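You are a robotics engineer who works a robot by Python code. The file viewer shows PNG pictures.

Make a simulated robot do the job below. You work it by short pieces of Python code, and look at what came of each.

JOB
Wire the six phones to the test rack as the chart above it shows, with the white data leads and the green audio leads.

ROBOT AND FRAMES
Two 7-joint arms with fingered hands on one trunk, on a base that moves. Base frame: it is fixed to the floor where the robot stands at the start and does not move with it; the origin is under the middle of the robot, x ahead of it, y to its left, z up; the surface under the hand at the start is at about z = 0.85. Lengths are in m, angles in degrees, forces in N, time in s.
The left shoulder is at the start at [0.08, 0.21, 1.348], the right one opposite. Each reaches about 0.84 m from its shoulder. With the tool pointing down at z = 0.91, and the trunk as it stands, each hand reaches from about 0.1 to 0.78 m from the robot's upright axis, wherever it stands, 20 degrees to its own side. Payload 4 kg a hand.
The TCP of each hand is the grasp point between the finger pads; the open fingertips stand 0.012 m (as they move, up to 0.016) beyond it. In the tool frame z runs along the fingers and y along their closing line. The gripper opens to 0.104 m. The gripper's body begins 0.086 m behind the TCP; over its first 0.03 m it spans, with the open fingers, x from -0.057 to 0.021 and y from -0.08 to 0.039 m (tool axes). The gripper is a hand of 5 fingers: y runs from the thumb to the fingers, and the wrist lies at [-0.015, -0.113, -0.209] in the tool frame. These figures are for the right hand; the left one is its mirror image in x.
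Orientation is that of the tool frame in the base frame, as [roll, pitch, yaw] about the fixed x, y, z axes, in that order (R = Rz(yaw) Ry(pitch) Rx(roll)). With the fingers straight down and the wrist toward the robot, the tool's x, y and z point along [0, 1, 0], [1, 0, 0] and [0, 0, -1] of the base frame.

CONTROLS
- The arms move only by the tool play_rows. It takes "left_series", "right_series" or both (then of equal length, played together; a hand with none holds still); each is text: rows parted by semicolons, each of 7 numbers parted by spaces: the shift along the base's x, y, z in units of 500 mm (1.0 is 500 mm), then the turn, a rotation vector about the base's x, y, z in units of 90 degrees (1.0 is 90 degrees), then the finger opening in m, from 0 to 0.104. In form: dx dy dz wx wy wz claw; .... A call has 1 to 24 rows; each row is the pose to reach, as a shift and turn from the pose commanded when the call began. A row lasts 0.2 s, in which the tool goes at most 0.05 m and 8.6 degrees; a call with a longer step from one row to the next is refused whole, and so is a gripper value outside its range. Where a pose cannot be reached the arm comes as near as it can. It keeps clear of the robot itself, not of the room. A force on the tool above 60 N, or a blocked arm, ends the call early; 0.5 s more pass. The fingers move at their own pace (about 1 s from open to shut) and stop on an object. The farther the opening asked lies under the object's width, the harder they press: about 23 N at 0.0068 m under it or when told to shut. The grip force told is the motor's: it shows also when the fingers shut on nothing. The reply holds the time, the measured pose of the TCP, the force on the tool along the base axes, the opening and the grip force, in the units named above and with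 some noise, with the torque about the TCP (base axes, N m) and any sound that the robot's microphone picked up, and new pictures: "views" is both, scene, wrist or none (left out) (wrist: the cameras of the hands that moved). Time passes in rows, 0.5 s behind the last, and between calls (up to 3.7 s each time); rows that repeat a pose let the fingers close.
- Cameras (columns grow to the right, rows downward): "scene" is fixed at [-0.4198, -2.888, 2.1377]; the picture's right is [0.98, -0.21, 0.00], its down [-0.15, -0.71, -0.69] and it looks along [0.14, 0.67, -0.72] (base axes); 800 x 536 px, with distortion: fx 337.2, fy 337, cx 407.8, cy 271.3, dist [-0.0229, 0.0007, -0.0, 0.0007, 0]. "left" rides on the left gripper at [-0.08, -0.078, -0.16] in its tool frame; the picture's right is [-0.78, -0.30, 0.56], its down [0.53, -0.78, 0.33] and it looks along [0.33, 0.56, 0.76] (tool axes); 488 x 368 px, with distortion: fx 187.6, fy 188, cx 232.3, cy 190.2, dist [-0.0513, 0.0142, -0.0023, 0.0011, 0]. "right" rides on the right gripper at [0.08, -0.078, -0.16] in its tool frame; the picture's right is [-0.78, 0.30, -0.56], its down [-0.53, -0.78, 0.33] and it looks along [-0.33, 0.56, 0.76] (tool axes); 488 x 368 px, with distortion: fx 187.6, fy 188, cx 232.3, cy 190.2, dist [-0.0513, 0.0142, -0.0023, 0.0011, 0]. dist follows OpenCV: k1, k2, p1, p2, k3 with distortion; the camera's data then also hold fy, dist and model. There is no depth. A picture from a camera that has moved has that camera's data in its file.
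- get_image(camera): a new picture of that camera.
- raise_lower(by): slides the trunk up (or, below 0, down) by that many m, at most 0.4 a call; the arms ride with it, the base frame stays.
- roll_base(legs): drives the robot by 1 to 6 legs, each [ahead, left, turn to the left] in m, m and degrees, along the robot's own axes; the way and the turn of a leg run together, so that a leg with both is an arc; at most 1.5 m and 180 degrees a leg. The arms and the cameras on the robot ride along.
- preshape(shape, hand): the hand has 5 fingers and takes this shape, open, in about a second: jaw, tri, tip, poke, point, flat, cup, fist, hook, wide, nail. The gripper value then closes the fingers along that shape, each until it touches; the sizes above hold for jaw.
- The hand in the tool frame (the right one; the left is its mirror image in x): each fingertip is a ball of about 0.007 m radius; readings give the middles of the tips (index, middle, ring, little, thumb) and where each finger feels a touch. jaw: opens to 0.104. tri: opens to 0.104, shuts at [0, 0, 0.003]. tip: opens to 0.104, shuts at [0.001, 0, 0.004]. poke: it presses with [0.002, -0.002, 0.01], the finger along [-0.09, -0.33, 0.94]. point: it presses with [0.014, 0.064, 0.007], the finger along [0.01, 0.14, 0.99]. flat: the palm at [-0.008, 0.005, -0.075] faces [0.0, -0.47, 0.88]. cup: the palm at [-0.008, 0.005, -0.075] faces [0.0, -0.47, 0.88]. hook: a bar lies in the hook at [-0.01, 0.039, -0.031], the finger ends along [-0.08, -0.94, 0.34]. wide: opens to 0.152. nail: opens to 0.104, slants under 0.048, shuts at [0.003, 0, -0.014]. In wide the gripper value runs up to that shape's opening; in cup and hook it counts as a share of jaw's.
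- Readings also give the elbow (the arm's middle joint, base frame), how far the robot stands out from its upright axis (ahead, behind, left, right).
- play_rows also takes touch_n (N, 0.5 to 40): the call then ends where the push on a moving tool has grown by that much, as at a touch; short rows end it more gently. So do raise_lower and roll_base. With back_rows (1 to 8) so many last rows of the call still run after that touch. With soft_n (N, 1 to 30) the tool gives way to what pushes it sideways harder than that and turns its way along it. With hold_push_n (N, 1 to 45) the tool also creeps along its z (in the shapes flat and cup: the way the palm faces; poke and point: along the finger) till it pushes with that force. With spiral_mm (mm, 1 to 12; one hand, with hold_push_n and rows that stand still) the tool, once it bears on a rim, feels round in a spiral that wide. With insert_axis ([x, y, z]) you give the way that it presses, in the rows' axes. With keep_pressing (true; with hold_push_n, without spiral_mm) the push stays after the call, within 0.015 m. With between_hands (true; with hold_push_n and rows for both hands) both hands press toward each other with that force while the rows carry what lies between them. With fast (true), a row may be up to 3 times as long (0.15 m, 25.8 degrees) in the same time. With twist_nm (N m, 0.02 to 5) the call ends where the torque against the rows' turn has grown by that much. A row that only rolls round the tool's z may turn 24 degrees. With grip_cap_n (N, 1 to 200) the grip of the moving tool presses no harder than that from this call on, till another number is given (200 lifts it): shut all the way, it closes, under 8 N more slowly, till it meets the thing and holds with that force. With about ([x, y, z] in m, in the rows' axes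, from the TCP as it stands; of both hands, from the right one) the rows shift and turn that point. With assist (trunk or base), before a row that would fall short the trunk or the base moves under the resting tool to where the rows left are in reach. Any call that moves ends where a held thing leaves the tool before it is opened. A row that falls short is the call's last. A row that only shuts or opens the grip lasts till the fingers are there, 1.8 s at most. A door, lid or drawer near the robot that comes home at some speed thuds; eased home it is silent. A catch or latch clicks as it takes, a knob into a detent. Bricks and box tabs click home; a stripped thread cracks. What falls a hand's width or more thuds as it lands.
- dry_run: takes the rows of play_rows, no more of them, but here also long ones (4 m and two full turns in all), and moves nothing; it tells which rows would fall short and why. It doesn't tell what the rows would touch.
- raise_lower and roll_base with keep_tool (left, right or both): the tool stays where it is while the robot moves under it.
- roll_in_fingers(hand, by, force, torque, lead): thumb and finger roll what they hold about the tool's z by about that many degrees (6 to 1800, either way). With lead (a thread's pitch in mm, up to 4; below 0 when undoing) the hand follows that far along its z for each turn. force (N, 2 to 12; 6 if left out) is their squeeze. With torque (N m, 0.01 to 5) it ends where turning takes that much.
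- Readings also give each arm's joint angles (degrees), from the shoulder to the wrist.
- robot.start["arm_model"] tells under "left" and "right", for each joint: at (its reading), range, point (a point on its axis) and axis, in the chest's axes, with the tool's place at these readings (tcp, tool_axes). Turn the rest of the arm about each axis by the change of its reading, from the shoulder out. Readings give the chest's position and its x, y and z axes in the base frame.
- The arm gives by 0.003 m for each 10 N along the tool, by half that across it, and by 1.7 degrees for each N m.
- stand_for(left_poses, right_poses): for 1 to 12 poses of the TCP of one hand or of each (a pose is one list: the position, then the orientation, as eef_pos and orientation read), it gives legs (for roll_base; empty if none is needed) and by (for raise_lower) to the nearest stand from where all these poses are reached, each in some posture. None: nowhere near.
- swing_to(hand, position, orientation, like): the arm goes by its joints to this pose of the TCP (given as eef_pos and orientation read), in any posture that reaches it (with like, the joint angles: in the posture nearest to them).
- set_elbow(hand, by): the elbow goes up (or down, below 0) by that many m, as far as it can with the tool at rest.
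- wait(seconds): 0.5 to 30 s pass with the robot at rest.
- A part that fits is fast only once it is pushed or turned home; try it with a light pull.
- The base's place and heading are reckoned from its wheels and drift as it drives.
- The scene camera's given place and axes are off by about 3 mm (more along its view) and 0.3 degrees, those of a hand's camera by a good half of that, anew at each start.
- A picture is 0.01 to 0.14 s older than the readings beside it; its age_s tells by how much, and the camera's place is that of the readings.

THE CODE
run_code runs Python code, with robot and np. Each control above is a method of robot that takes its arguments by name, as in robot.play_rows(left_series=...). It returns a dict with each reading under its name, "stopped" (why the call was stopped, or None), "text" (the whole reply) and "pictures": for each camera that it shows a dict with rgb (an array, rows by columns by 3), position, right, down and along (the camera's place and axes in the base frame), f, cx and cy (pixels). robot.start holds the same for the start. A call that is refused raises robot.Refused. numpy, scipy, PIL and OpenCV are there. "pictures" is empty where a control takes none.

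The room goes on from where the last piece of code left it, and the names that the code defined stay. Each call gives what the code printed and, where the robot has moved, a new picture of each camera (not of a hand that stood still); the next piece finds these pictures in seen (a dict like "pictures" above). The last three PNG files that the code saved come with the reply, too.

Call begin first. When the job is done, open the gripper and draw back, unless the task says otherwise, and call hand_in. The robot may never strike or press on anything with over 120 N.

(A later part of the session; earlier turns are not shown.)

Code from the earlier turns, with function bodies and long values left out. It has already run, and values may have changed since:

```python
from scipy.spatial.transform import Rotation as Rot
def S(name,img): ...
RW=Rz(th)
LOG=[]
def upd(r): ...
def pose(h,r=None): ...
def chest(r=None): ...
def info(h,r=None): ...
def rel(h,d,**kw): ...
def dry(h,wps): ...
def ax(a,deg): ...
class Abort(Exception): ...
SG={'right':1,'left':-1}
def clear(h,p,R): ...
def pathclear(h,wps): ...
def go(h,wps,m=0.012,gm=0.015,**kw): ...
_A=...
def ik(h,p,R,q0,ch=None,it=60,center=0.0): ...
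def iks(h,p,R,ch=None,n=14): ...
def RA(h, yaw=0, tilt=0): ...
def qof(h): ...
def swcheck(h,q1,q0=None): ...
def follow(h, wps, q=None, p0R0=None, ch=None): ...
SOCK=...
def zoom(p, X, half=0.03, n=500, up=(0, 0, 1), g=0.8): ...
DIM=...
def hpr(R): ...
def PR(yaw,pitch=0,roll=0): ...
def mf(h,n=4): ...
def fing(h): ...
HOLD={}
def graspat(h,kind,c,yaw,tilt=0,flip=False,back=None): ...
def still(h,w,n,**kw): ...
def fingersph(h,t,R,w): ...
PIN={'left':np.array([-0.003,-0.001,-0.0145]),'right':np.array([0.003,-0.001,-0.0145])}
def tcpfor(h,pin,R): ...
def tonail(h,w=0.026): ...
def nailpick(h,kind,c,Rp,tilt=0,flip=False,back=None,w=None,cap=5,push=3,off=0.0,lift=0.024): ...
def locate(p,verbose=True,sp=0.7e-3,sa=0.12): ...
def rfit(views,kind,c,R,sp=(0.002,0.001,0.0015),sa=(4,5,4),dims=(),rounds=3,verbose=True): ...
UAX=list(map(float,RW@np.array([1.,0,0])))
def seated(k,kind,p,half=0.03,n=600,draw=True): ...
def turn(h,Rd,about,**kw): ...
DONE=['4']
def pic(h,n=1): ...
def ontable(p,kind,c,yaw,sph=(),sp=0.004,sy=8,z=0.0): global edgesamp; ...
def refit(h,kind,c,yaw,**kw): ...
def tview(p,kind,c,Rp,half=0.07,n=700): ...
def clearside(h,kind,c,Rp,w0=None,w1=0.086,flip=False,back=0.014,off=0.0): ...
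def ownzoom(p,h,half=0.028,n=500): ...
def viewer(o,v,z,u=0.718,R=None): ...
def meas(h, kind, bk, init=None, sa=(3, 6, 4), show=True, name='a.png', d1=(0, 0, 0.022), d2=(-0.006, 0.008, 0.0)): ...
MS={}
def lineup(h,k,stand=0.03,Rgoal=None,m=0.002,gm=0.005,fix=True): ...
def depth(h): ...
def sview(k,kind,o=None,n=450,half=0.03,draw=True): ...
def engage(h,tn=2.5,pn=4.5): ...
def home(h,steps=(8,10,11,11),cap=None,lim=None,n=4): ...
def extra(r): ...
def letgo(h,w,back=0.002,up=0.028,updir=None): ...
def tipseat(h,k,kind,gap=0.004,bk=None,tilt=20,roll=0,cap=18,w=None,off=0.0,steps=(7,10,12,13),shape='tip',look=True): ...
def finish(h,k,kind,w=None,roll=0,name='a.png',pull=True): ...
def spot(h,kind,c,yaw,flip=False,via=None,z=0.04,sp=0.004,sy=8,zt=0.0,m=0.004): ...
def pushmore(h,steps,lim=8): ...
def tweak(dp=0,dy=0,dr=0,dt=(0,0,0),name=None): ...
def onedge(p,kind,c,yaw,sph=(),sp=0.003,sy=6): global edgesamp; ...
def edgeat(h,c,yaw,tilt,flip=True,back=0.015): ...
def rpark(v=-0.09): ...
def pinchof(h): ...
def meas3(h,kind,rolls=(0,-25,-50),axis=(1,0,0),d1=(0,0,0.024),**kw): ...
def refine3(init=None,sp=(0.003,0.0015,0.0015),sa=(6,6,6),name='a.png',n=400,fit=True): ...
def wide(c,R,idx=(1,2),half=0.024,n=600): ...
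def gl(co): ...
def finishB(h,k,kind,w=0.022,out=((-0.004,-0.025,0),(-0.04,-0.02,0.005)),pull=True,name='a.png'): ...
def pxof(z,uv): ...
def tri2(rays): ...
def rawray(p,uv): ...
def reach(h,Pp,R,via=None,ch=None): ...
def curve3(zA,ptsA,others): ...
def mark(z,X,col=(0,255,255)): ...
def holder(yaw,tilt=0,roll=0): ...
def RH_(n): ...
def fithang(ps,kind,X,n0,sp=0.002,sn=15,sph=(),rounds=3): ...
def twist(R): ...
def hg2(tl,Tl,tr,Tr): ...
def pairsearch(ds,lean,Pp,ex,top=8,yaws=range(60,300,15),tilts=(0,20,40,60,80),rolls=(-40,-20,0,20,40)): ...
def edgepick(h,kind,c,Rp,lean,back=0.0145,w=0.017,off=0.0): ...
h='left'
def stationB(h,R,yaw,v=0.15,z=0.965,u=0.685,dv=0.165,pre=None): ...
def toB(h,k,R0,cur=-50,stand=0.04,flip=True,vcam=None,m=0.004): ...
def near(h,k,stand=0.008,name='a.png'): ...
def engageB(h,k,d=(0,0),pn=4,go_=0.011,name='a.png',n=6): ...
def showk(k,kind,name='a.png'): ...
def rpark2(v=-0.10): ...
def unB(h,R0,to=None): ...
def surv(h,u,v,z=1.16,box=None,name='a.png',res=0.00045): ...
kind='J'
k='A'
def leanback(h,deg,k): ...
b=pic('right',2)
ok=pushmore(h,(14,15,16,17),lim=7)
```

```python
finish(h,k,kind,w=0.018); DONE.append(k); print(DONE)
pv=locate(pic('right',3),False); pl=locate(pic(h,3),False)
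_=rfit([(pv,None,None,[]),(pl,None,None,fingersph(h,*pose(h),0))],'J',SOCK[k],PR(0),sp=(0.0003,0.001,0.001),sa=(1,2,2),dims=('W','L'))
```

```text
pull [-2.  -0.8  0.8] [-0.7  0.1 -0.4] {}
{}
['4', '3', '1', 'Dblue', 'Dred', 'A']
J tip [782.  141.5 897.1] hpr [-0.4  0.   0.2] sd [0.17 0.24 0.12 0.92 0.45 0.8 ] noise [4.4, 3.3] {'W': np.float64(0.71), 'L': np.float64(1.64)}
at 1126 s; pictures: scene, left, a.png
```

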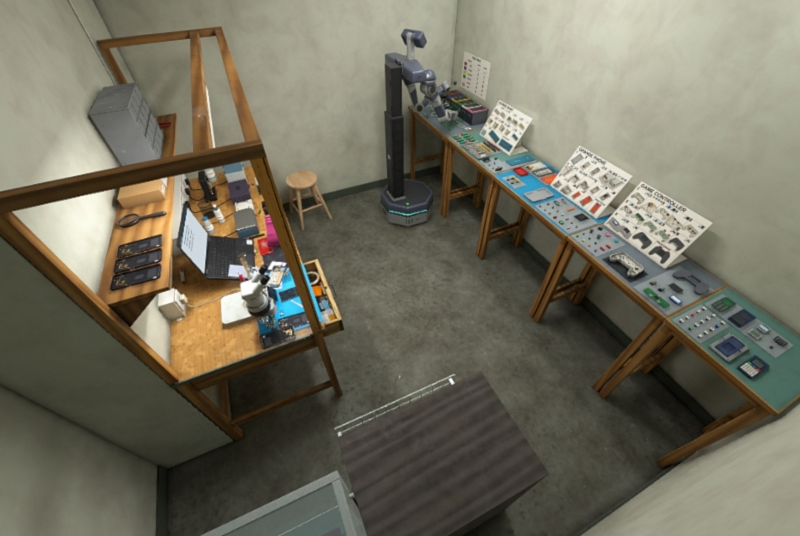

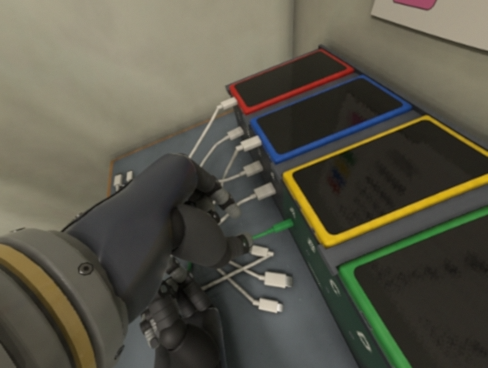

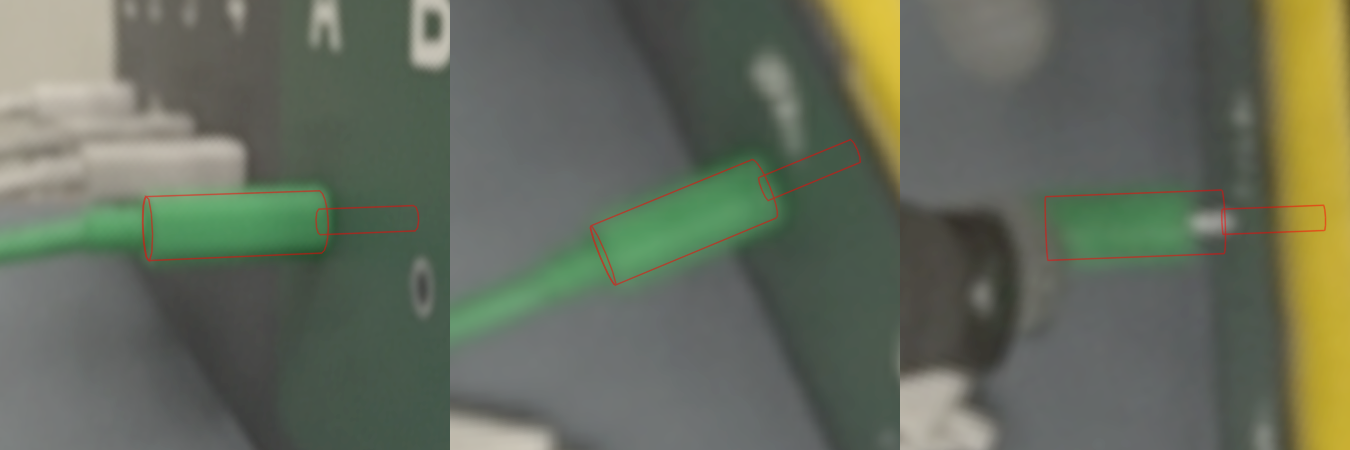

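```python
DIM['J'].update(W=0.0092,H=0.0092,L=0.0243)
def rpark(v=-0.10):
    p0,R0=pose('right'); go('right',([(p0+[-0.03,-0.08,0.03],None)] if p0[1]>v+0.1 else [])+[([0.50,v,1.05],None)],gm=0.0,chunk=6,m=0.003)
rpark(-0.14)
rel(h,[-0.03,0,0.04],dl=0.02)
a=surv(h,0.60,0.03,box=(0.44,0.78,-0.28,0.30))
```

```text
at 1135 s; pictures: scene, right, left, a.png
```

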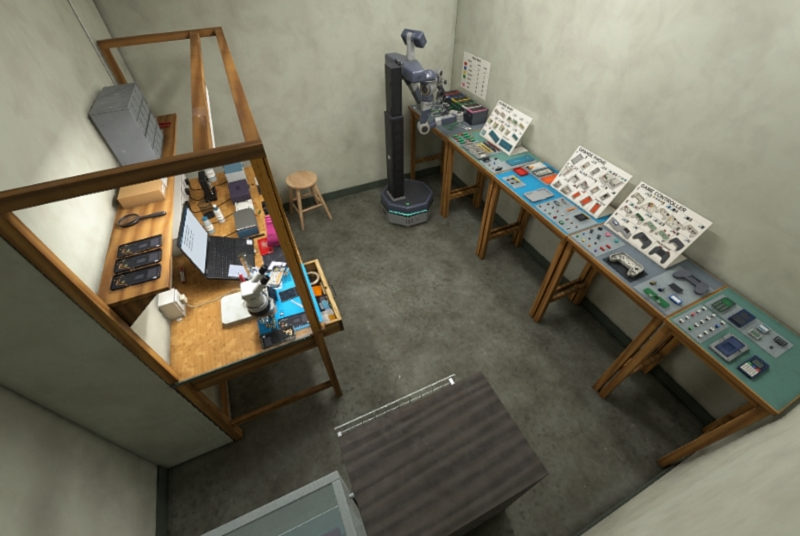

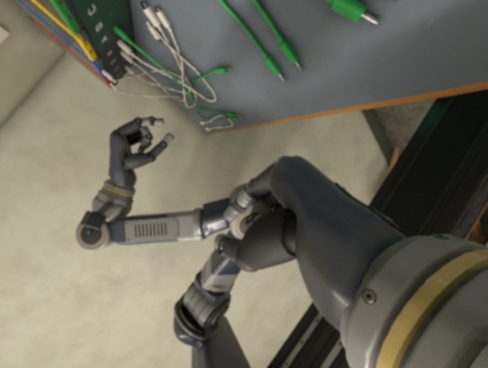

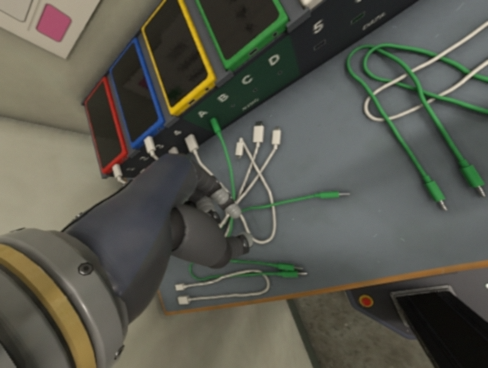

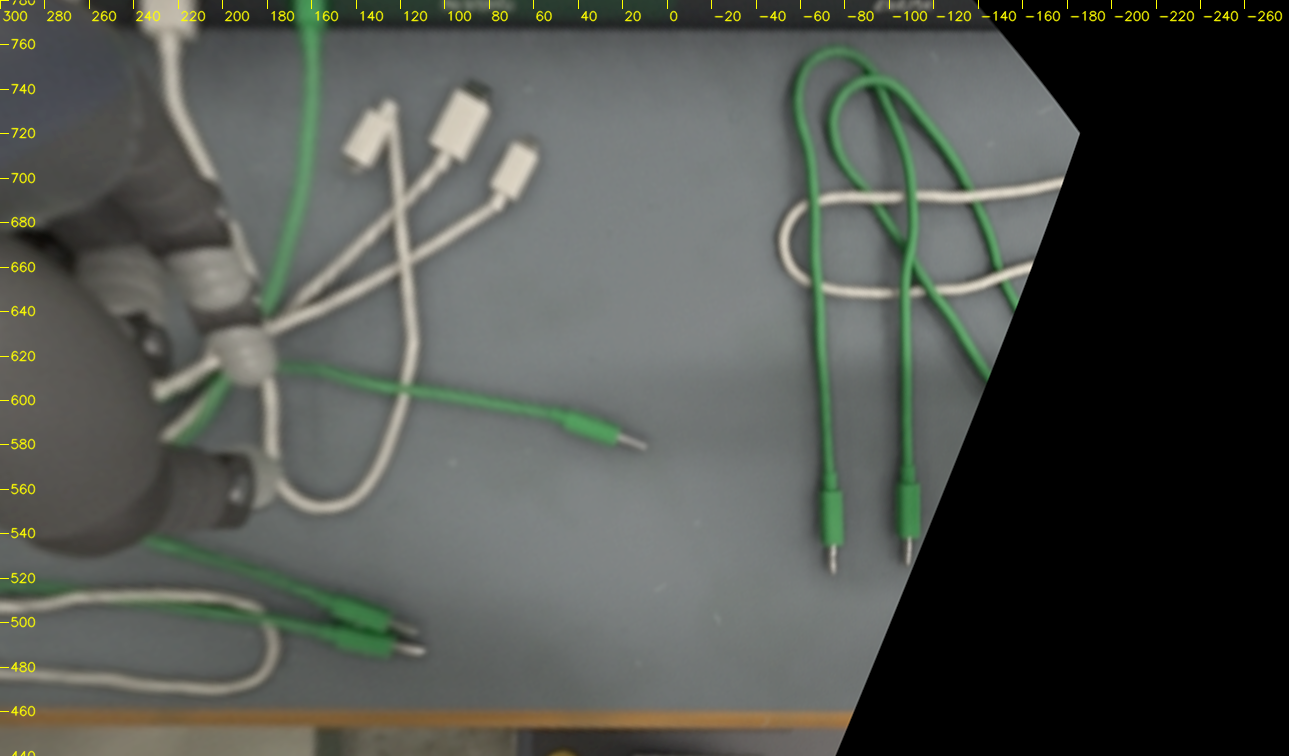

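```python
kind='J'; c,Rp=ontable(MS['sv'],'J',[0.535,-0.0745],180,sp=0.003,sy=6); yaw=hpr(Rp)[0]
t,R=graspat(h,kind,c,yaw,back=0.014)
via=[(np.array([0.57,0.06,0.96]),RA(h,-110,0))]
print(reach(h,t+[0,0,0.04],R,via=via),pathclear(h,via+[(t+[0.015,0,0.04],R)]),pose('right')[0])
```

```text
J front [535.4 -75.  854.9] ypr [-177.6    0.1   -0. ] n [53] rms [0.1] sd [0.3 0.3 0.6 1.4 1.4 0.8] 
(array([ -50.,   17.,   46.,  101.,   26., -106.,  -73.]), 9, 3, array([0.29 , 0.042, 0.981])) ((np.float64(0.04), np.int64(0), 'table'), np.float64(0.069)) [ 0.4977 -0.1373  1.0498]
at 1135 s; pictures: none, as the robot has not moved
```

```python
go('right',[([0.47,-0.20,1.07],None)],m=0.003,chunk=8)
go(h,via+[(t+[0.015,0,0.04],R)],m=0.004,chunk=8,hold=2,w=0.016); info(h)
p,c,Rp=refit(h,kind,c,yaw,sp=0.002,sy=5); yaw=hpr(Rp)[0]
clearside(h,kind,c,Rp,w0=0.016,w1=0.086)
rel(h,[0,0,0.03],dl=0.015); tonail(h,0.020)
p,c,Rp=spot(h,kind,c,yaw,sp=0.002,sy=5); S('a.png',tview(p,kind,c,Rp,0.08,700))
```

```text
left p [ 0.5635 -0.0758  0.9024] x [ 1.    0.05 -0.  ] z [-0. -0. -1.] F [ 0.7 -0.8  0.5] T [-0.   -0.01  0.02] w 0.0167 g 0.1 
   q [-48.0, 19.0, 44.4, 98.5, 24.7, -105.5, -74.4] elb [0.3   0.037 0.982] stop None
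J front [536.1 -74.7 854.9] ypr [-177.6   -0.1   -0. ] n [49] rms [0.16] sd [0.4 0.3 0.6 1.4 1.4 1.1] 
STOPPED stopped in row 13 (left hand): the force on the tool changed by as much as was asked; the commanded pose now lies on the row's line, as far along as the tool got
down: z 0.8627 dz 0.4 dxy [ 1.2 -0.6] F [-0.24 -0.12  1.66]
  w 0.0175 g 0.1 idx [ 0.7 15.4  3.5] th [ -0.3 -16.6   2.9] touch [None, None, None, None, [-0.0025, -0.0191, 0.0126]]
J front [535.  -75.2 854.8] ypr [-177.8   -0.2   -0.2] n [55] rms [0.14] sd [0.3 0.3 0.6 1.4 1.4 1. ]
at 1171 s; pictures: scene, right, left, a.png
```

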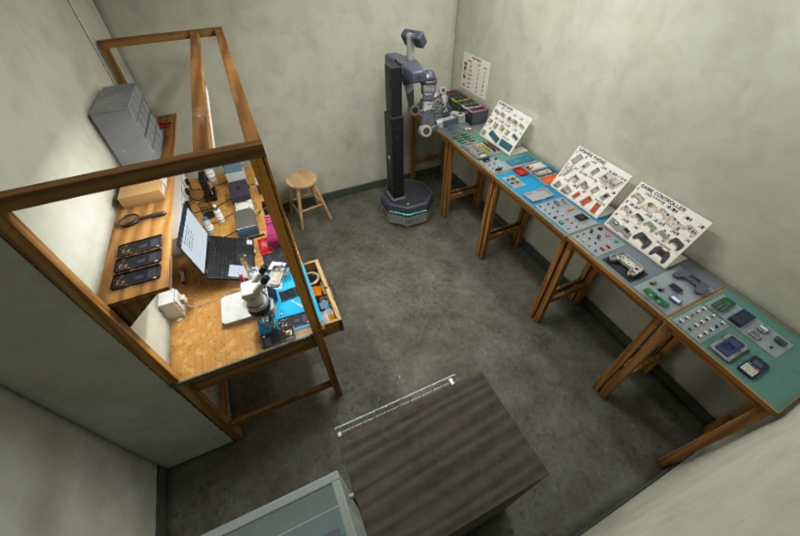

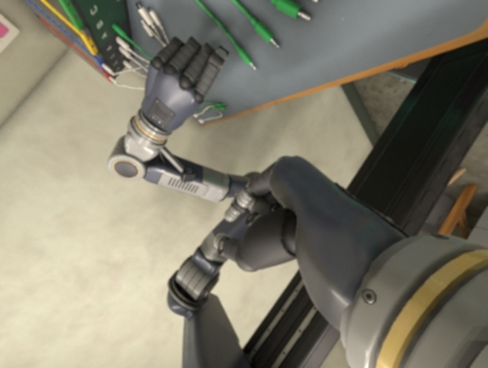

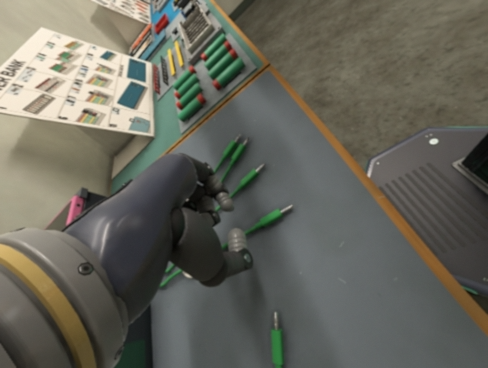

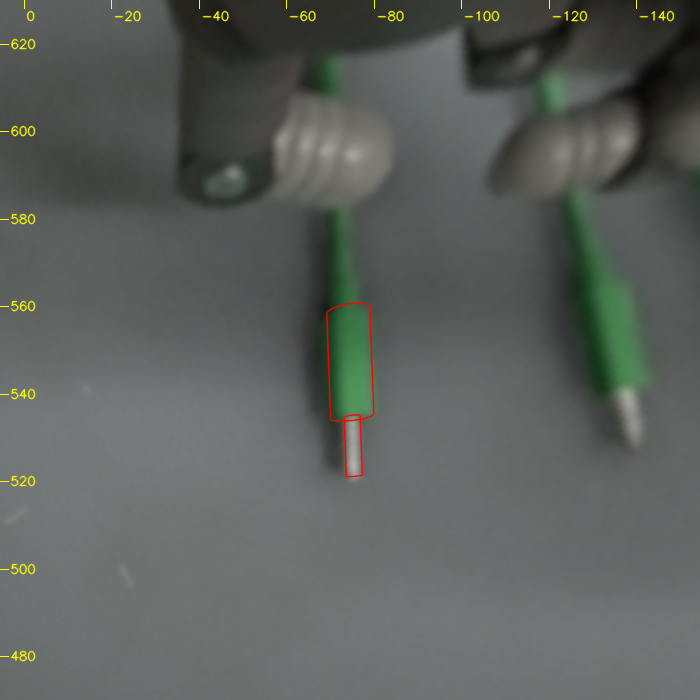

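```python
nailpick(h,kind,c,Rp,back=0.017); still(h,0.0,2,grip_cap_n=8); fing(h)
p0,T0=pose(h); Rs=RA(h,0,4)
go(h,[(p0+[0,0.01,0.04],T0),(tcpfor(h,[0.60,0.03,0.93],RA(h,-110,0)),RA(h,-110,0)),(tcpfor(h,[0.695,0.095,0.932],Rs),Rs)],m=0.004,gm=0.01,dl=0.02,da=5,chunk=8,hold=1); fing(h)
b=pic('right',2); S('a.png',zoom(b,[0.66,0.0,0.88],0.17,700)['rgb'])
```

```text
STOPPED stopped in row 12 (left hand): the force on the tool changed by as much as was asked; the commanded pose now lies on the row's line, as far along as the tool got
touch at [ 0.2 -0.9  0.2]
None [ 0.5 -0.9  0.1] [-0.22, -0.45, 2.92]
  w 0.0194 g 0.1 idx [ -2.6  16.2 -14.1] th [ -1.8 -17.5 -16.3] touch [[-0.0055, 0.013, -0.007], None, None, None, None]
None [ 0.2 -0.4 -0.2] [-0.06, -0.18, 1.5]
  w 0.0052 g 4.7 idx [ -4.8   8.6 -13.9] th [ -1.9 -11.4 -16.6] touch [[-0.0033, 0.0052, -0.0101], None, None, None, [-0.003, -0.0063, -0.0139]]
  w 0.0034 g 4.6 idx [ -4.1   6.7 -12.9] th [ -2.4 -12.3 -15.4] touch [[-0.0038, 0.0022, -0.0119], None, None, None, [-0.0037, -0.0061, -0.0127]]
  w 0.0034 g 8.1 idx [ -4.1   6.7 -12.9] th [ -1.1 -12.2 -14.9] touch [[-0.0017, 0.0027, -0.0099], None, None, None, [-0.0019, -0.0058, -0.0122]]
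  w 0.0024 g 8.1 idx [ -4.4   6.6 -13.1] th [ -4.3 -12.  -14.5] touch [[-0.0031, 0.002, -0.0101], None, None, None, [-0.0034, -0.0072, -0.0115]]
at 1192 s; pictures: scene, left, a.png
```

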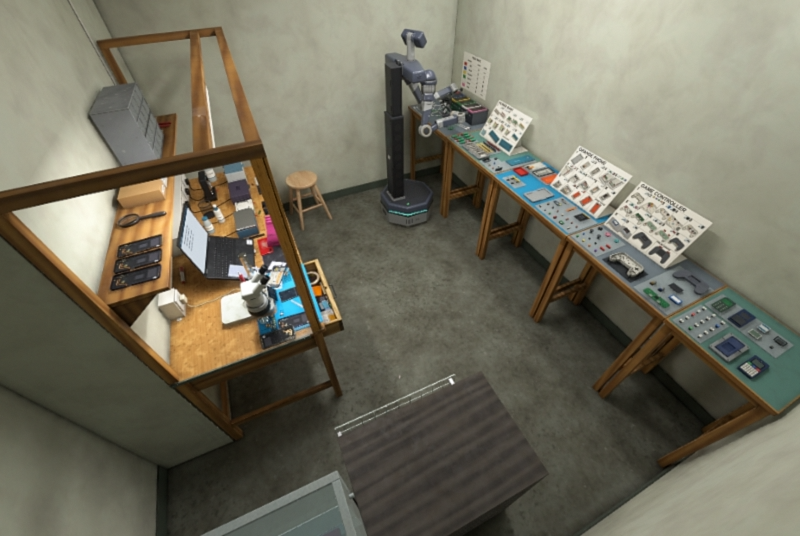

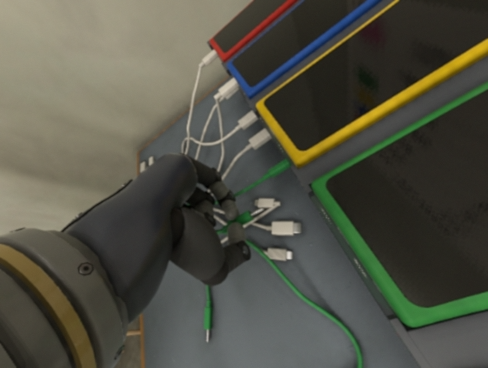

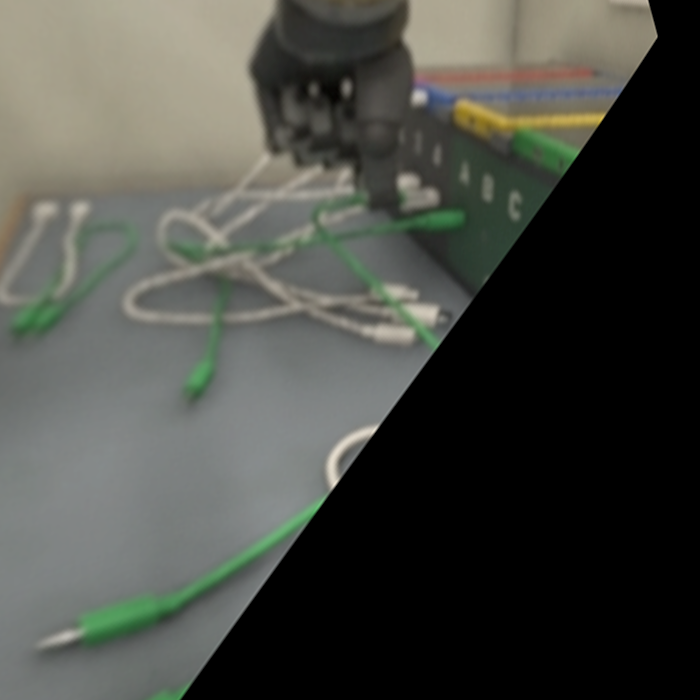

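```python
def putviewer(v,z,u=0.718,o='right'):
    p,Rr=viewer(o,v,z,u); go(o,[(p+[-0.03,-0.07*SG[o],0.04],Rr),(p,Rr)],m=0.003,gm=0.008,chunk=8,hold=2)
rel(h,[0,0,0.008],hold=1)
putviewer(-0.07,0.94)
c_,R_=meas(h,kind,0.019,sa=(1,8,8)); fing(h)
```

```text
Traceback (most recent call last):
  File "code176", line 5, in <module>
    putviewer(-0.07,0.94)
    ~~~~~~~~~^^^^^^^^^^^^
  File "code176", line 3, in putviewer
    p,Rr=viewer(o,v,z,u); go(o,[(p+[-0.03,-0.07*SG[o],0.04],Rr),(p,Rr)],m=0.003,gm=0.008,chunk=8,hold=2)
                          ~~^^^^^^^^^^^^^^^^^^^^^^^^^^^^^^^^^^^^^^^^^^^^^^^^^^^^^^^^^^^^^^^^^^^^^^^^^^^^
  File "code10", line 36, in go
    if 'every row is in reach' not in t: raise Abort(t)
                                         ^^^^^^^^^^^^^^
Abort: right hand would fall short: row 2, 3 (row 2: joint 1 at its end (1 is at the shoulder); short by 0.125 m and 0.0 degrees; another posture of the arm reaches the last pose; with assist the robot looks for a place from which the rows are in reach)
right fingertips at the last pose, as now bent (base frame): [[0.579, 0.233, 0.947], [0.589, 0.18, 0.935], [0.577, 0.167, 0.932], [0.569, 0.157, 0.929], [0.584, 0.217, 0.972]]
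at 1192 s; pictures: scene, left
```

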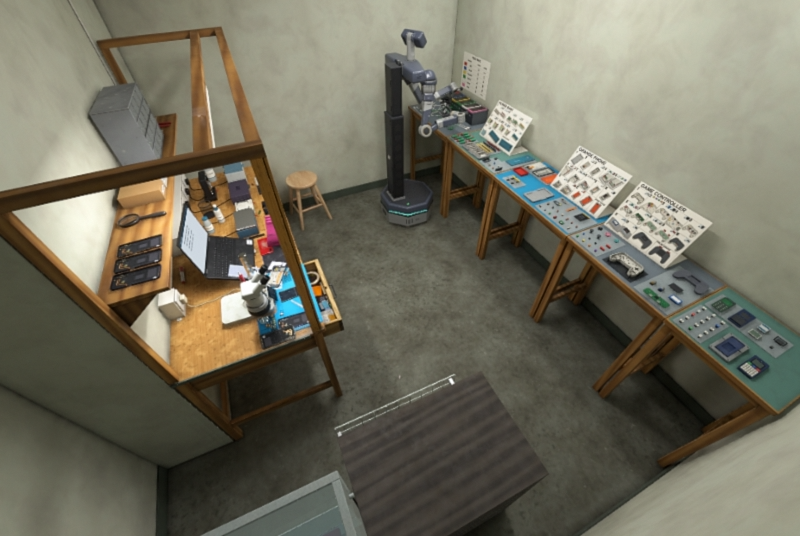

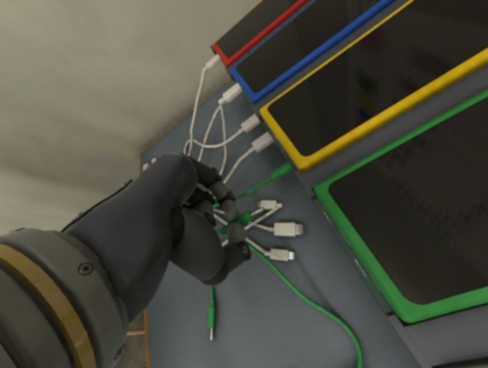

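```python
info('right'); print(_A['right'][3]); print(_A['left'][3])
p,Rr=viewer('right',-0.07,0.94)
pw=p+[-0.06,-0.10,0.07]
for m_,q_,e_ in iks('right',pw,Rr): print(round(m_),q_.round(0),e_.round(3),swcheck('right',q_))
print([ (r['clock'],r['right_joint angles']) for r in LOG[-140::12]])
```

```text
right p [ 0.4705 -0.201   1.0707] x [0.99 0.13 0.05] z [-0.14  0.83  0.54] F [-0.4  0.2  1.6] T [ 0.    0.   -0.04] w 0.0166 g 0.1 
   q [-67.6, -17.8, 81.0, 102.6, 106.2, -108.2, 95.2] elb [ 0.201 -0.39   0.987] stop None
[[-107.  107.]
 [ -66.  124.]
 [-147.  147.]
 [   2.  147.]
 [-164.  164.]
 [-115.  115.]
 [-172.  172.]]
[[-107.  107.]
 [ -66.  124.]
 [-147.  147.]
 [   2.  147.]
 [-164.  164.]
 [-115.  115.]
 [-172.  172.]]
51 [ 45.  26. -81.  83. -69.  64. -93.] [ 0.327 -0.418  1.   ] (array([-0.003, -0.05 ]), array([ 0.47, -0.2 ,  0.91]), array([ 0.79, -0.01,  1.15]))
49 [ 43.  23. -76.  84. 108. -66.  88.] [ 0.32  -0.406  0.994] (array([ 0.061, -0.055]), array([ 0.47, -0.2 ,  1.03]), array([0.56, 0.  , 1.13]))
43 [ 37.  17. -63.  83. -80.  72. -90.] [ 0.304 -0.377  0.983] (array([ 0.004, -0.04 ]), array([ 0.47, -0.23,  0.88]), array([ 0.78, -0.01,  1.14]))
35 [ 18.  12. -37.  84.  92. -80.  91.] [ 0.289 -0.339  0.975] (array([ 0.061, -0.042]), array([ 0.47, -0.2 ,  1.03]), array([ 0.56, -0.01,  1.07]))
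34 [ 10.  11. -27.  83. -90.  81. -89.] [ 0.287 -0.329  0.974] (array([-0.03 , -0.029]), array([ 0.47, -0.29,  0.87]), array([ 0.77, -0.01,  1.12]))
28 [-19.  10.   8.  83. -96.  87. -89.] [ 0.28  -0.3    0.973] (array([-0.047, -0.024]), array([ 0.47, -0.32,  0.87]), array([ 0.77, -0.01,  1.11]))
28 [-23.  10.  13.  84.  83. -87.  90.] [ 0.279 -0.296  0.973] (array([ 0.05 , -0.017]), array([ 0.47, -0.2 ,  1.03]), array([ 0.56, -0.01,  1.07]))
24 [ -42.   12.   36.   83. -101.   91.  -90.] [ 0.276 -0.275  0.975] (array([-0.06 , -0.023]), array([ 0.47, -0.34,  0.89]), array([ 0.77, -0.01,  1.11]))
9 [  22.   79. -138.   84.   43.   50. -159.] [ 0.52  -0.442  1.23 ] (array([ 0.06 , -0.081]), array([ 0.47, -0.2 ,  1.03]), array([0.57, 0.2 , 1.2 ]))
[(995.5, [18.3, 38.2, -57.6, 97.6, 75.6, -46.2, 172.5]), (1014.1, [-22.8, 59.1, -42.4, 43.9, 95.8, -31.1, 146.9]), (1031.4, [58.1, 4.8, -51.1, 109.5, 95.0, -104.0, 109.0]), (1045.4, [58.0, 5.0, -51.2, 109.3, 95.1, -103.8, 109.0]), (1061.4, [58.0, 5.0, -51.2, 109.3, 95.1, -103.8, 109.1]), (1077.3, [-10.7, 35.9, -46.0, 40.4, 124.8, -57.8, 65.2]), (1092.2, [-10.7, 35.9, -45.9, 40.3, 124.8, -57.9, 65.1]), (1105.3, [-10.7, 35.9, -45.9, 40.3, 124.8, -57.9, 65.2]), (1118.6, [-10.8, 36.1, -45.9, 40.0, 125.0, -58.0, 65.1]), (1134.9, [56.6, -1.3, -42.7, 98.8, 87.5, -112.2, 93.7]), (1165.1, [-67.8, -17.8, 81.2, 102.6, 106.2, -108.2, 95.3]), (1180.8, [-67.8, -17.8, 81.2, 102.6, 106.2, -108.2, 95.3])]
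at 1192 s; pictures: none, as the robot has not moved
```

```python
for via_ in ([0.50,-0.14,1.05],[0.50,-0.16,1.12],[0.50,-0.20,1.18],[0.47,-0.10,1.07],[0.45,-0.12,1.0],[0.52,-0.10,1.15]):
    wps=[(np.array(via_),Rr),(p+[-0.03,-0.07,0.04],Rr),(p,Rr)]
    q,mm=follow('right',wps); print(via_,pathclear('right',wps),dry('right',wps)[:70].replace('\n',' '),None if q is None else q.round(0))
q0=qof('right')
for m_,q_,e_ in iks('right',*pose('right'),n=24): print(round(m_),q_.round(0),e_.round(3),swcheck('right',q_))
```

```text
[0.5, -0.14, 1.05] ((np.float64(0.01), np.int64(12), 'rack'), np.float64(0.017)) right hand would fall short: row 2, 3, 4 (row 2: joint 1 at its end (1 None
[0.5, -0.16, 1.12] ((np.float64(0.01), np.int64(12), 'rack'), np.float64(0.017)) right hand would fall short: row 2, 3, 4 (row 2: joint 1 at its end (1 None
[0.5, -0.2, 1.18] ((np.float64(0.01), np.int64(12), 'rack'), np.float64(0.017)) right hand would fall short: row 3, 4, 5 (row 3: joint 1 at its end (1 None
[0.47, -0.1, 1.07] ((np.float64(0.01), np.int64(12), 'rack'), np.float64(0.017)) every row is in reach right fingertips at the last pose, as now bent ( [-49.  35.  56.  47.  56. -87.  69.]
[0.45, -0.12, 1.0] ((np.float64(0.01), np.int64(12), 'rack'), np.float64(0.017)) every row is in reach right fingertips at the last pose, as now bent ( [-47.  33.  49.  47.  61. -85.  70.]
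[0.52, -0.1, 1.15] ((np.float64(0.01), np.int64(12), 'rack'), np.float64(0.017)) right hand would fall short: row 1, 2, 3, 4 (row 1: joint 1 at its end None
26 [-78. -38.  73. 102. -59.  89. -93.] [ 0.192 -0.493  1.038] (array([-0.064,  0.095]), array([ 0.47, -0.43,  0.93]), array([ 0.72, -0.2 ,  1.16]))
23 [-77. -35.  75. 102. 119. -92.  88.] [ 0.191 -0.479  1.028] (array([0.069, 0.095]), array([ 0.47, -0.2 ,  1.07]), array([ 0.47, -0.2 ,  1.07]))
19 [  88.   62. -120.  102.  -33.   70. -112.] [ 0.239 -0.584  1.139] (array([-0.018,  0.034]), array([ 0.47, -0.21,  1.05]), array([ 0.79, -0.11,  1.33]))
11 [  96.   49. -112.  102.  132.  -79.   79.] [ 0.207 -0.543  1.082] (array([0.024, 0.037]), array([ 0.47, -0.2 ,  1.07]), array([ 0.5 , -0.12,  1.25]))
0 [  62.   91. -146.  102. -164.  -64.   27.] [ 0.379 -0.585  1.292] (array([0.028, 0.027]), array([ 0.47, -0.24,  0.95]), array([ 0.77, -0.06,  1.39]))
at 1192 s; pictures: scene
```

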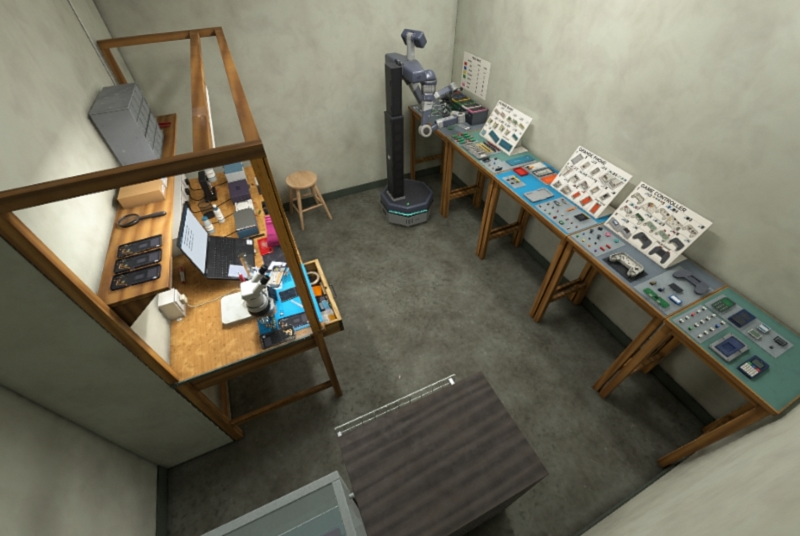

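```python
pv_=np.array([0.47,-0.08,1.06]); go('right',[(pv_,Rr)],m=0.003,chunk=4); info('right')
q_,e_,_=ik('right',pv_,Rr,qof('right')+np.array([60,0,-60,0,0,0,0]),chest(),center=0.2); print(q_.round(0),e_,swcheck('right',q_))
```

```text
right p [ 0.4695 -0.081   1.0598] x [0.99 0.13 0.05] z [-0.14  0.83  0.54] F [-0.2  0.7 -0.3] T [0.   0.02 0.01] w 0.0166 g 0.0 
   q [-69.9, -17.2, 57.4, 106.5, 99.3, -83.0, 94.3] elb [ 0.2   -0.399  0.987] stop None
[-18.  -8.  16. 106.  89. -97.  96.] 6.15302502844797e-07 (array([ 0.087, -0.019]), array([ 0.46, -0.08,  1.06]), array([ 0.47, -0.08,  1.06]))
at 1194 s; pictures: scene, right
```

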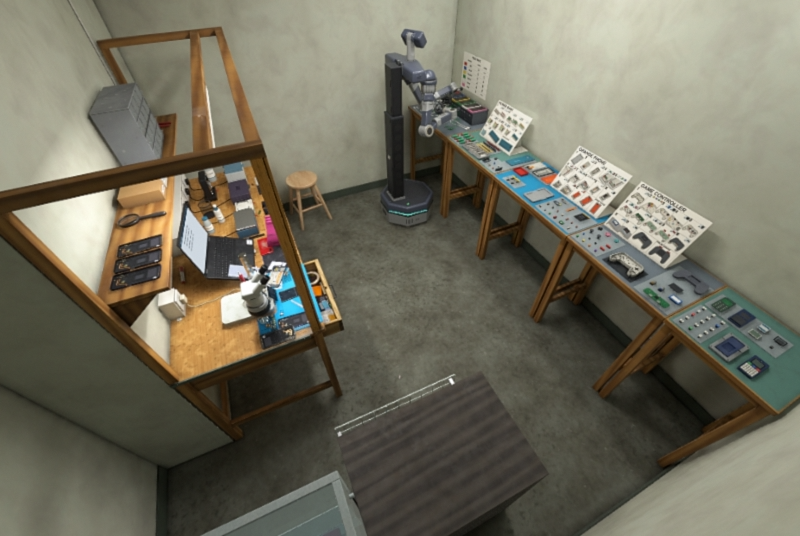

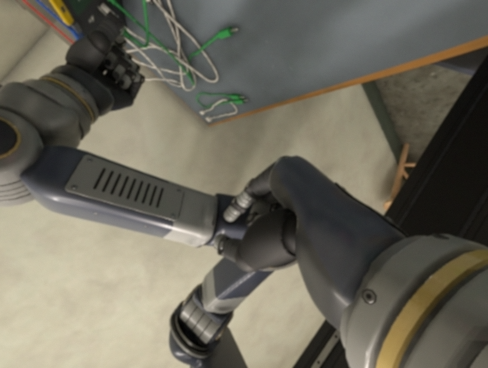

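```python
r=upd(robot.swing_to(hand='right',position=list(map(float,RW@pv_)),orientation=list(map(float,Rot.from_matrix(RW@Rr).as_euler('xyz',degrees=True))),like=list(map(float,q_)))); info('right')
go('right',[([0.53,-0.07,1.0],Rr)],m=0.003,chunk=4)
putviewer(-0.07,0.94); info('right')
c_,R_=meas(h,kind,0.019,sa=(1,8,8)); fing(h)
```

```text
right p [ 0.47   -0.0811  1.0608] x [0.99 0.13 0.05] z [-0.13  0.83  0.54] F [ 0.6 -0.   0.5] T [-0.   -0.02  0.02] w 0.0166 g 0.1 
   q [-19.4, -8.3, 17.9, 106.6, 89.2, -96.3, 95.4] elb [ 0.192 -0.326  0.975] stop None
right p [0.6148 0.0916 0.9583] x [0.99 0.13 0.05] z [-0.14  0.83  0.54] F [-0.3  0.3  0.8] T [ 0.02  0.02 -0.01] w 0.0166 g 0.1 
   q [-30.0, 27.3, 11.1, 48.8, 83.5, -75.9, 73.3] elb [ 0.352 -0.252  0.993] stop None
locate left 0 66 shift [ 0.62 -0.56  0.43] rot [0.04 0.03 0.01] med 0.23
locate right 1 0 shift [ 1.01 -0.25 -0.95] rot [ 0.05 -0.02  0.02] med 0.04
J tip [726.7  94.3 935.8] hpr [-3.7 -0.2 -0.2] sd [0.09 0.2  0.07 0.92 0.37 0.83] noise [6.4, 3.2] {}
  rel. to pinch (mm) [17.4  0.3 -4.8] in hand [-3.5 -4.7 -0.8] cam-read [ 1.1 -0.4  0.2]
  w 0.0025 g 8.0 idx [ -5.9   7.1 -13.6] th [ -2.9 -11.7 -15.3] touch [[-0.0021, 0.0021, -0.0091], None, None, None, [-0.0049, -0.0069, -0.011]]
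at 1204 s; pictures: scene, right, a.png
```

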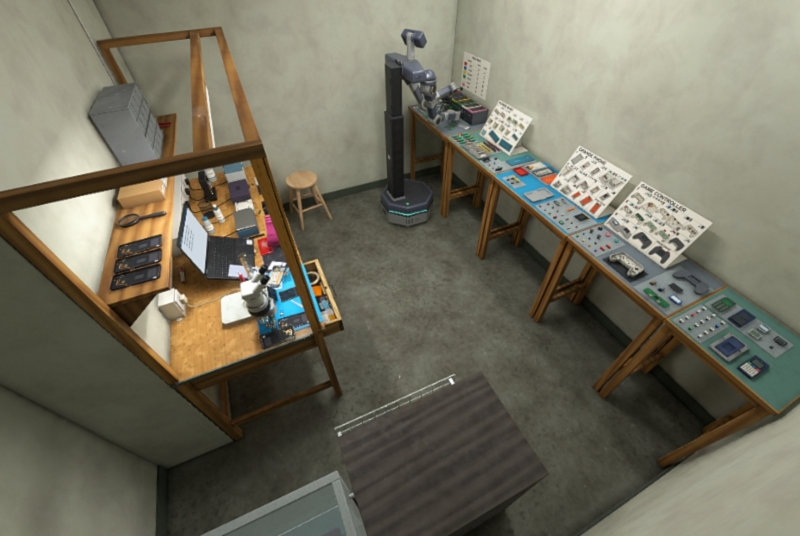

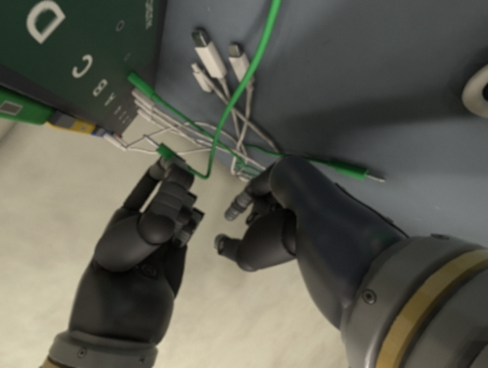

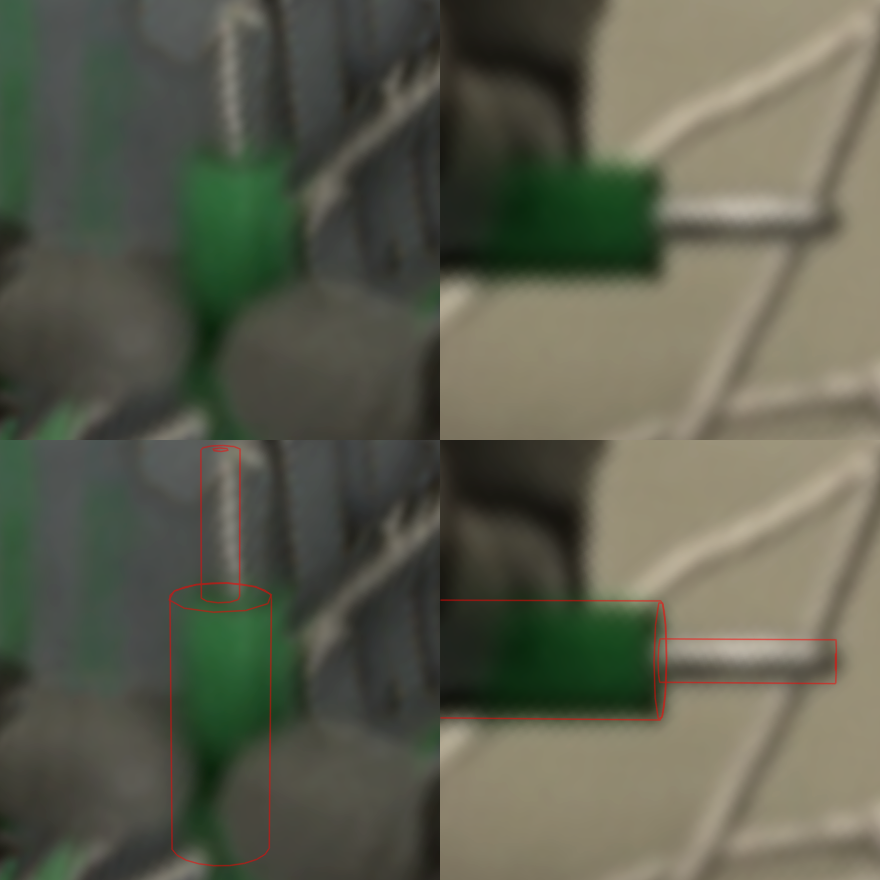

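```python
tweak(dy=2,dt=(0,-0.8,0),name='b.png'); k='B'
def startJ(h,k,roll=16,stand=0.02,lim=7.5,m=0.002):
    a=lineup(h,k,stand,PR(0.1,0,roll),m=m); MS['own']=np.hstack([ownzoom(MS['m']['a'],h,n=400),ownzoom(a,h,n=400)])
    D=engage(h,tn=2,pn=3.5)
    if D[0]<3.0:
        S('a.png',np.hstack([MS['own'],sview(k,'J',n=400)])); raise Abort('not engaged')
    if D[0]<lim-1: home(h,steps=(4.5,5.5),lim=lim-1.2,n=3)
    D=depth(h); print('depth',D.round(1),clear(h,*pose(h))); S('a.png',np.hstack([MS['own'],sview(k,'J',n=400)])); return D
D=startJ(h,k)
```

```text
tip error [ 1.4 -0.1 -0.4] hpr [ 0.2 -0.2 -0.3] hand [ 0.4  4.7 16.3] own shift [(np.float64(-0.6), np.float64(0.1), 0.97), (np.float64(0.1), np.float64(-0.2), 0.99)]
  w 0.0025 g 8.2 idx [ -5.9   7.1 -13.6] th [ -2.9 -11.7 -15.3] touch [[-0.0029, 0.0019, -0.0092], None, None, None, [-0.0037, -0.0071, -0.0113]]
before [-4.6  0.9 -1.1]
STOPPED stopped in row 13 (left hand): the force on the tool changed by as much as was asked; the commanded pose now lies on the row's line, as far along as the tool got
touch [ 2.9  0.3 -0.5] {}
push [ 4.4 -0.4  0.1] [-2.6  0.3 -0.1] {}
  w 0.0025 g 8.4 idx [ -5.9   7.1 -13.6] th [ -3.6 -12.1 -14.7] touch [[-0.0038, 0.0022, -0.0097], None, None, None, [-0.0028, -0.0068, -0.0106]]
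4.5 None [ 5.   0.4 -0.8] [-2.8  0.   0.2] {}
5.5 None [ 7.1  0.1 -0.4] [-2.7  0.3  0.2] {}
  w 0.0025 g 8.2 idx [ -5.9   7.1 -13.6] th [ -3.6 -12.1 -14.7] touch [[-0.0035, 0.0017, -0.009], None, None, None, [-0.0022, -0.0072, -0.0105]]
depth [ 7.1  0.1 -0.4] (np.float64(0.006), np.int64(8), 'rack')
at 1214 s; pictures: scene, left, b.png, a.png
```

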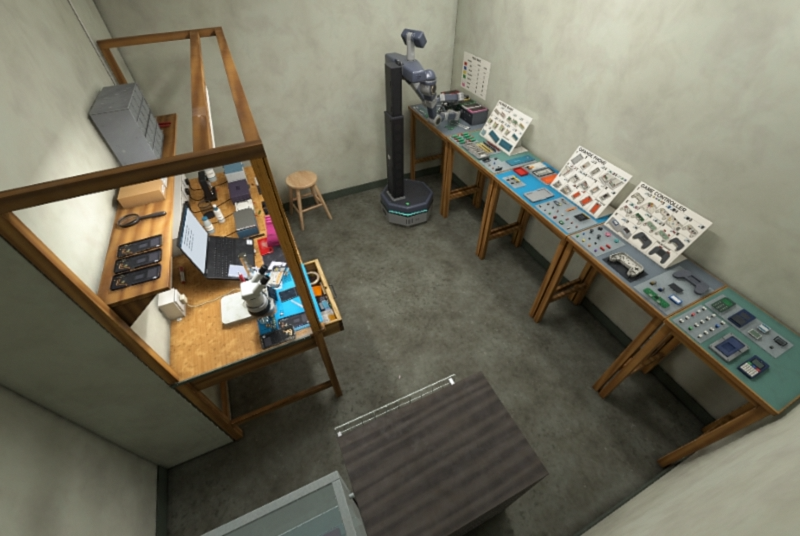

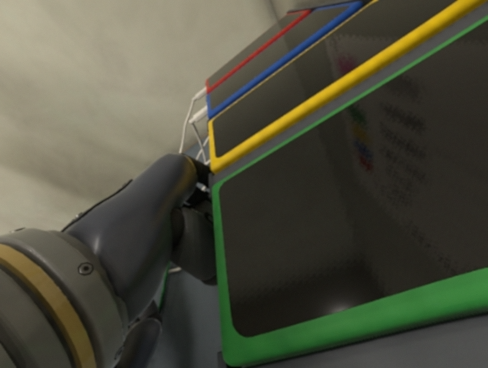

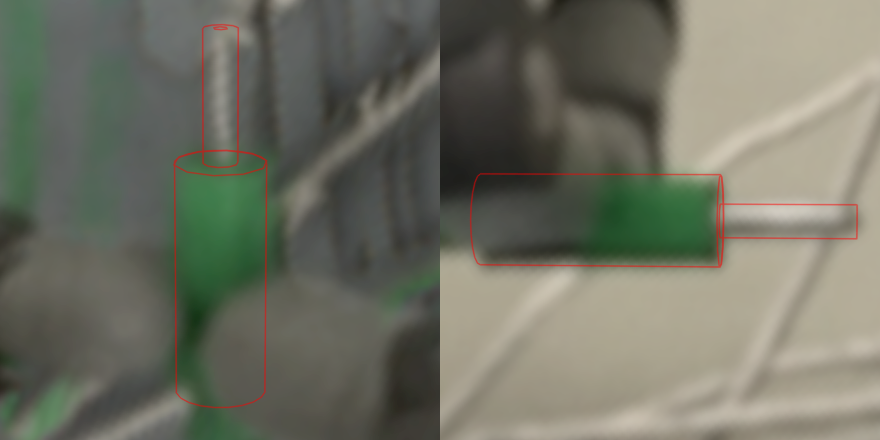

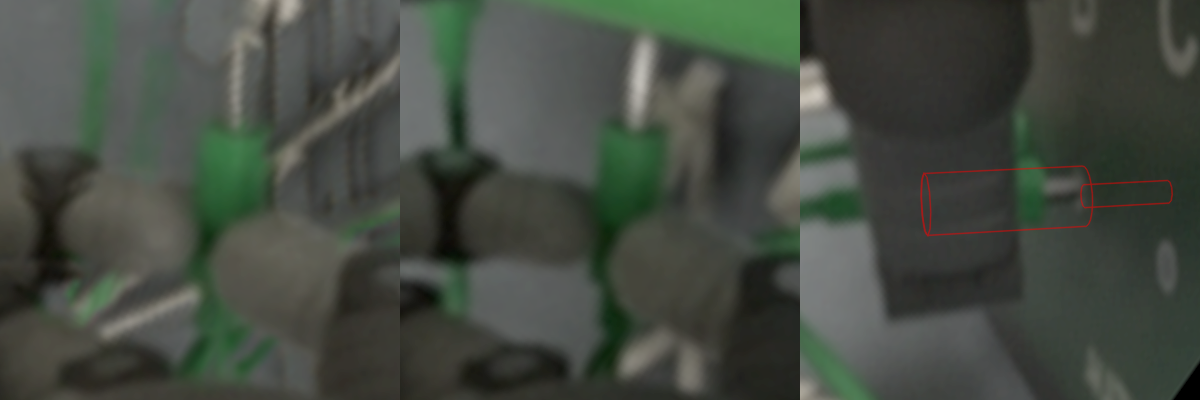

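```python
def seatJ(h,k,roll0=16,roll=0,tilt=22,more=True,off=0.0):
    if more: home(h,steps=(6,),lim=9,n=3)
    D=depth(h); gap=float(np.clip(0.0135-(D[0]-0.7)*1e-3,0.004,0.010))
    letgo(h,0.015,back=0.001,updir=ax([1,0,0],roll0)@np.array([0,0,1.]))
    ok=tipseat(h,k,'J',gap=gap,bk=0.017,tilt=tilt,roll=roll,w=0.016,cap=23,steps=(7,11,13,14,15,16,17),off=off)
    if ok:
        finish(h,k,'J',w=0.018,roll=roll); DONE.append(k); print(DONE)
    else: S('a.png',np.hstack([MS['pre'][0],MS['pre'][1],sview(k,'J')]))
    return ok
seatJ(h,k)
```

```text
6 None [ 7.8  0.6 -0.2] [-4.1  0.5  0. ] {}
  w 0.0025 g 7.5 idx [ -5.9   7.1 -13.6] th [ -3.6 -11.3 -14.7] touch [[-0.0037, 0.0021, -0.0087], None, None, None, [-0.0018, -0.007, -0.0112]]
F [-1.39  0.37  0.46]
  w 0.0145 g 0.0 idx [ -3.5  15.2 -13.3] th [ -2.2 -14.3 -14.7] touch None
hand error [ 1.6  0.5 -1.3]
  w 0.0016 g 5.0 idx [-1.8  9.9  4.9] th [ -0.2 -10.    3.2] touch [[-0.0022, 0.0037, 0.0038], None, None, None, [0.0002, -0.0051, 0.0022]]
  w 0.0008 g 23.0 idx [-1.   7.5  3.6] th [-0.6 -8.8  2.6] touch [[-0.001, 0.0053, 0.0041], None, None, None, [-0.0003, -0.004, 0.002]]
7 None [ 2.  -1.2  1.1] [-4.5  0.1 -0.1] {}
11 None [ 3.6 -0.5 -0.7] [-8.4 -0.3 -0. ] {}
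13 None [ 4.1 -0.4 -0.9] [-11.7  -0.6   0. ] {}
14 None [ 3.8 -1.2  0.9] [-12.8  -1.    0.3] {}
15 None [ 4.9 -0.4  0.4] [-13.2  -0.7   0.3] {}
16 None [ 9.  -2.3  0.4] [-10.   -0.9   0.1] {'heard': 'snap'}
  w 0.0003 g 23.1 idx [-1.   7.5  3.6] th [ 0.3 -8.9  3.2] touch [[-0.0006, 0.0038, 0.0032], None, None, None, [0.0002, -0.0035, 0.001]]
pull [-3.3  0.7  0.3] [ 0.  -0.6  0. ] {}
{}
['4', '3', '1', 'Dblue', 'Dred', 'A', 'B']
at 1246 s; pictures: scene, left, a.png
```

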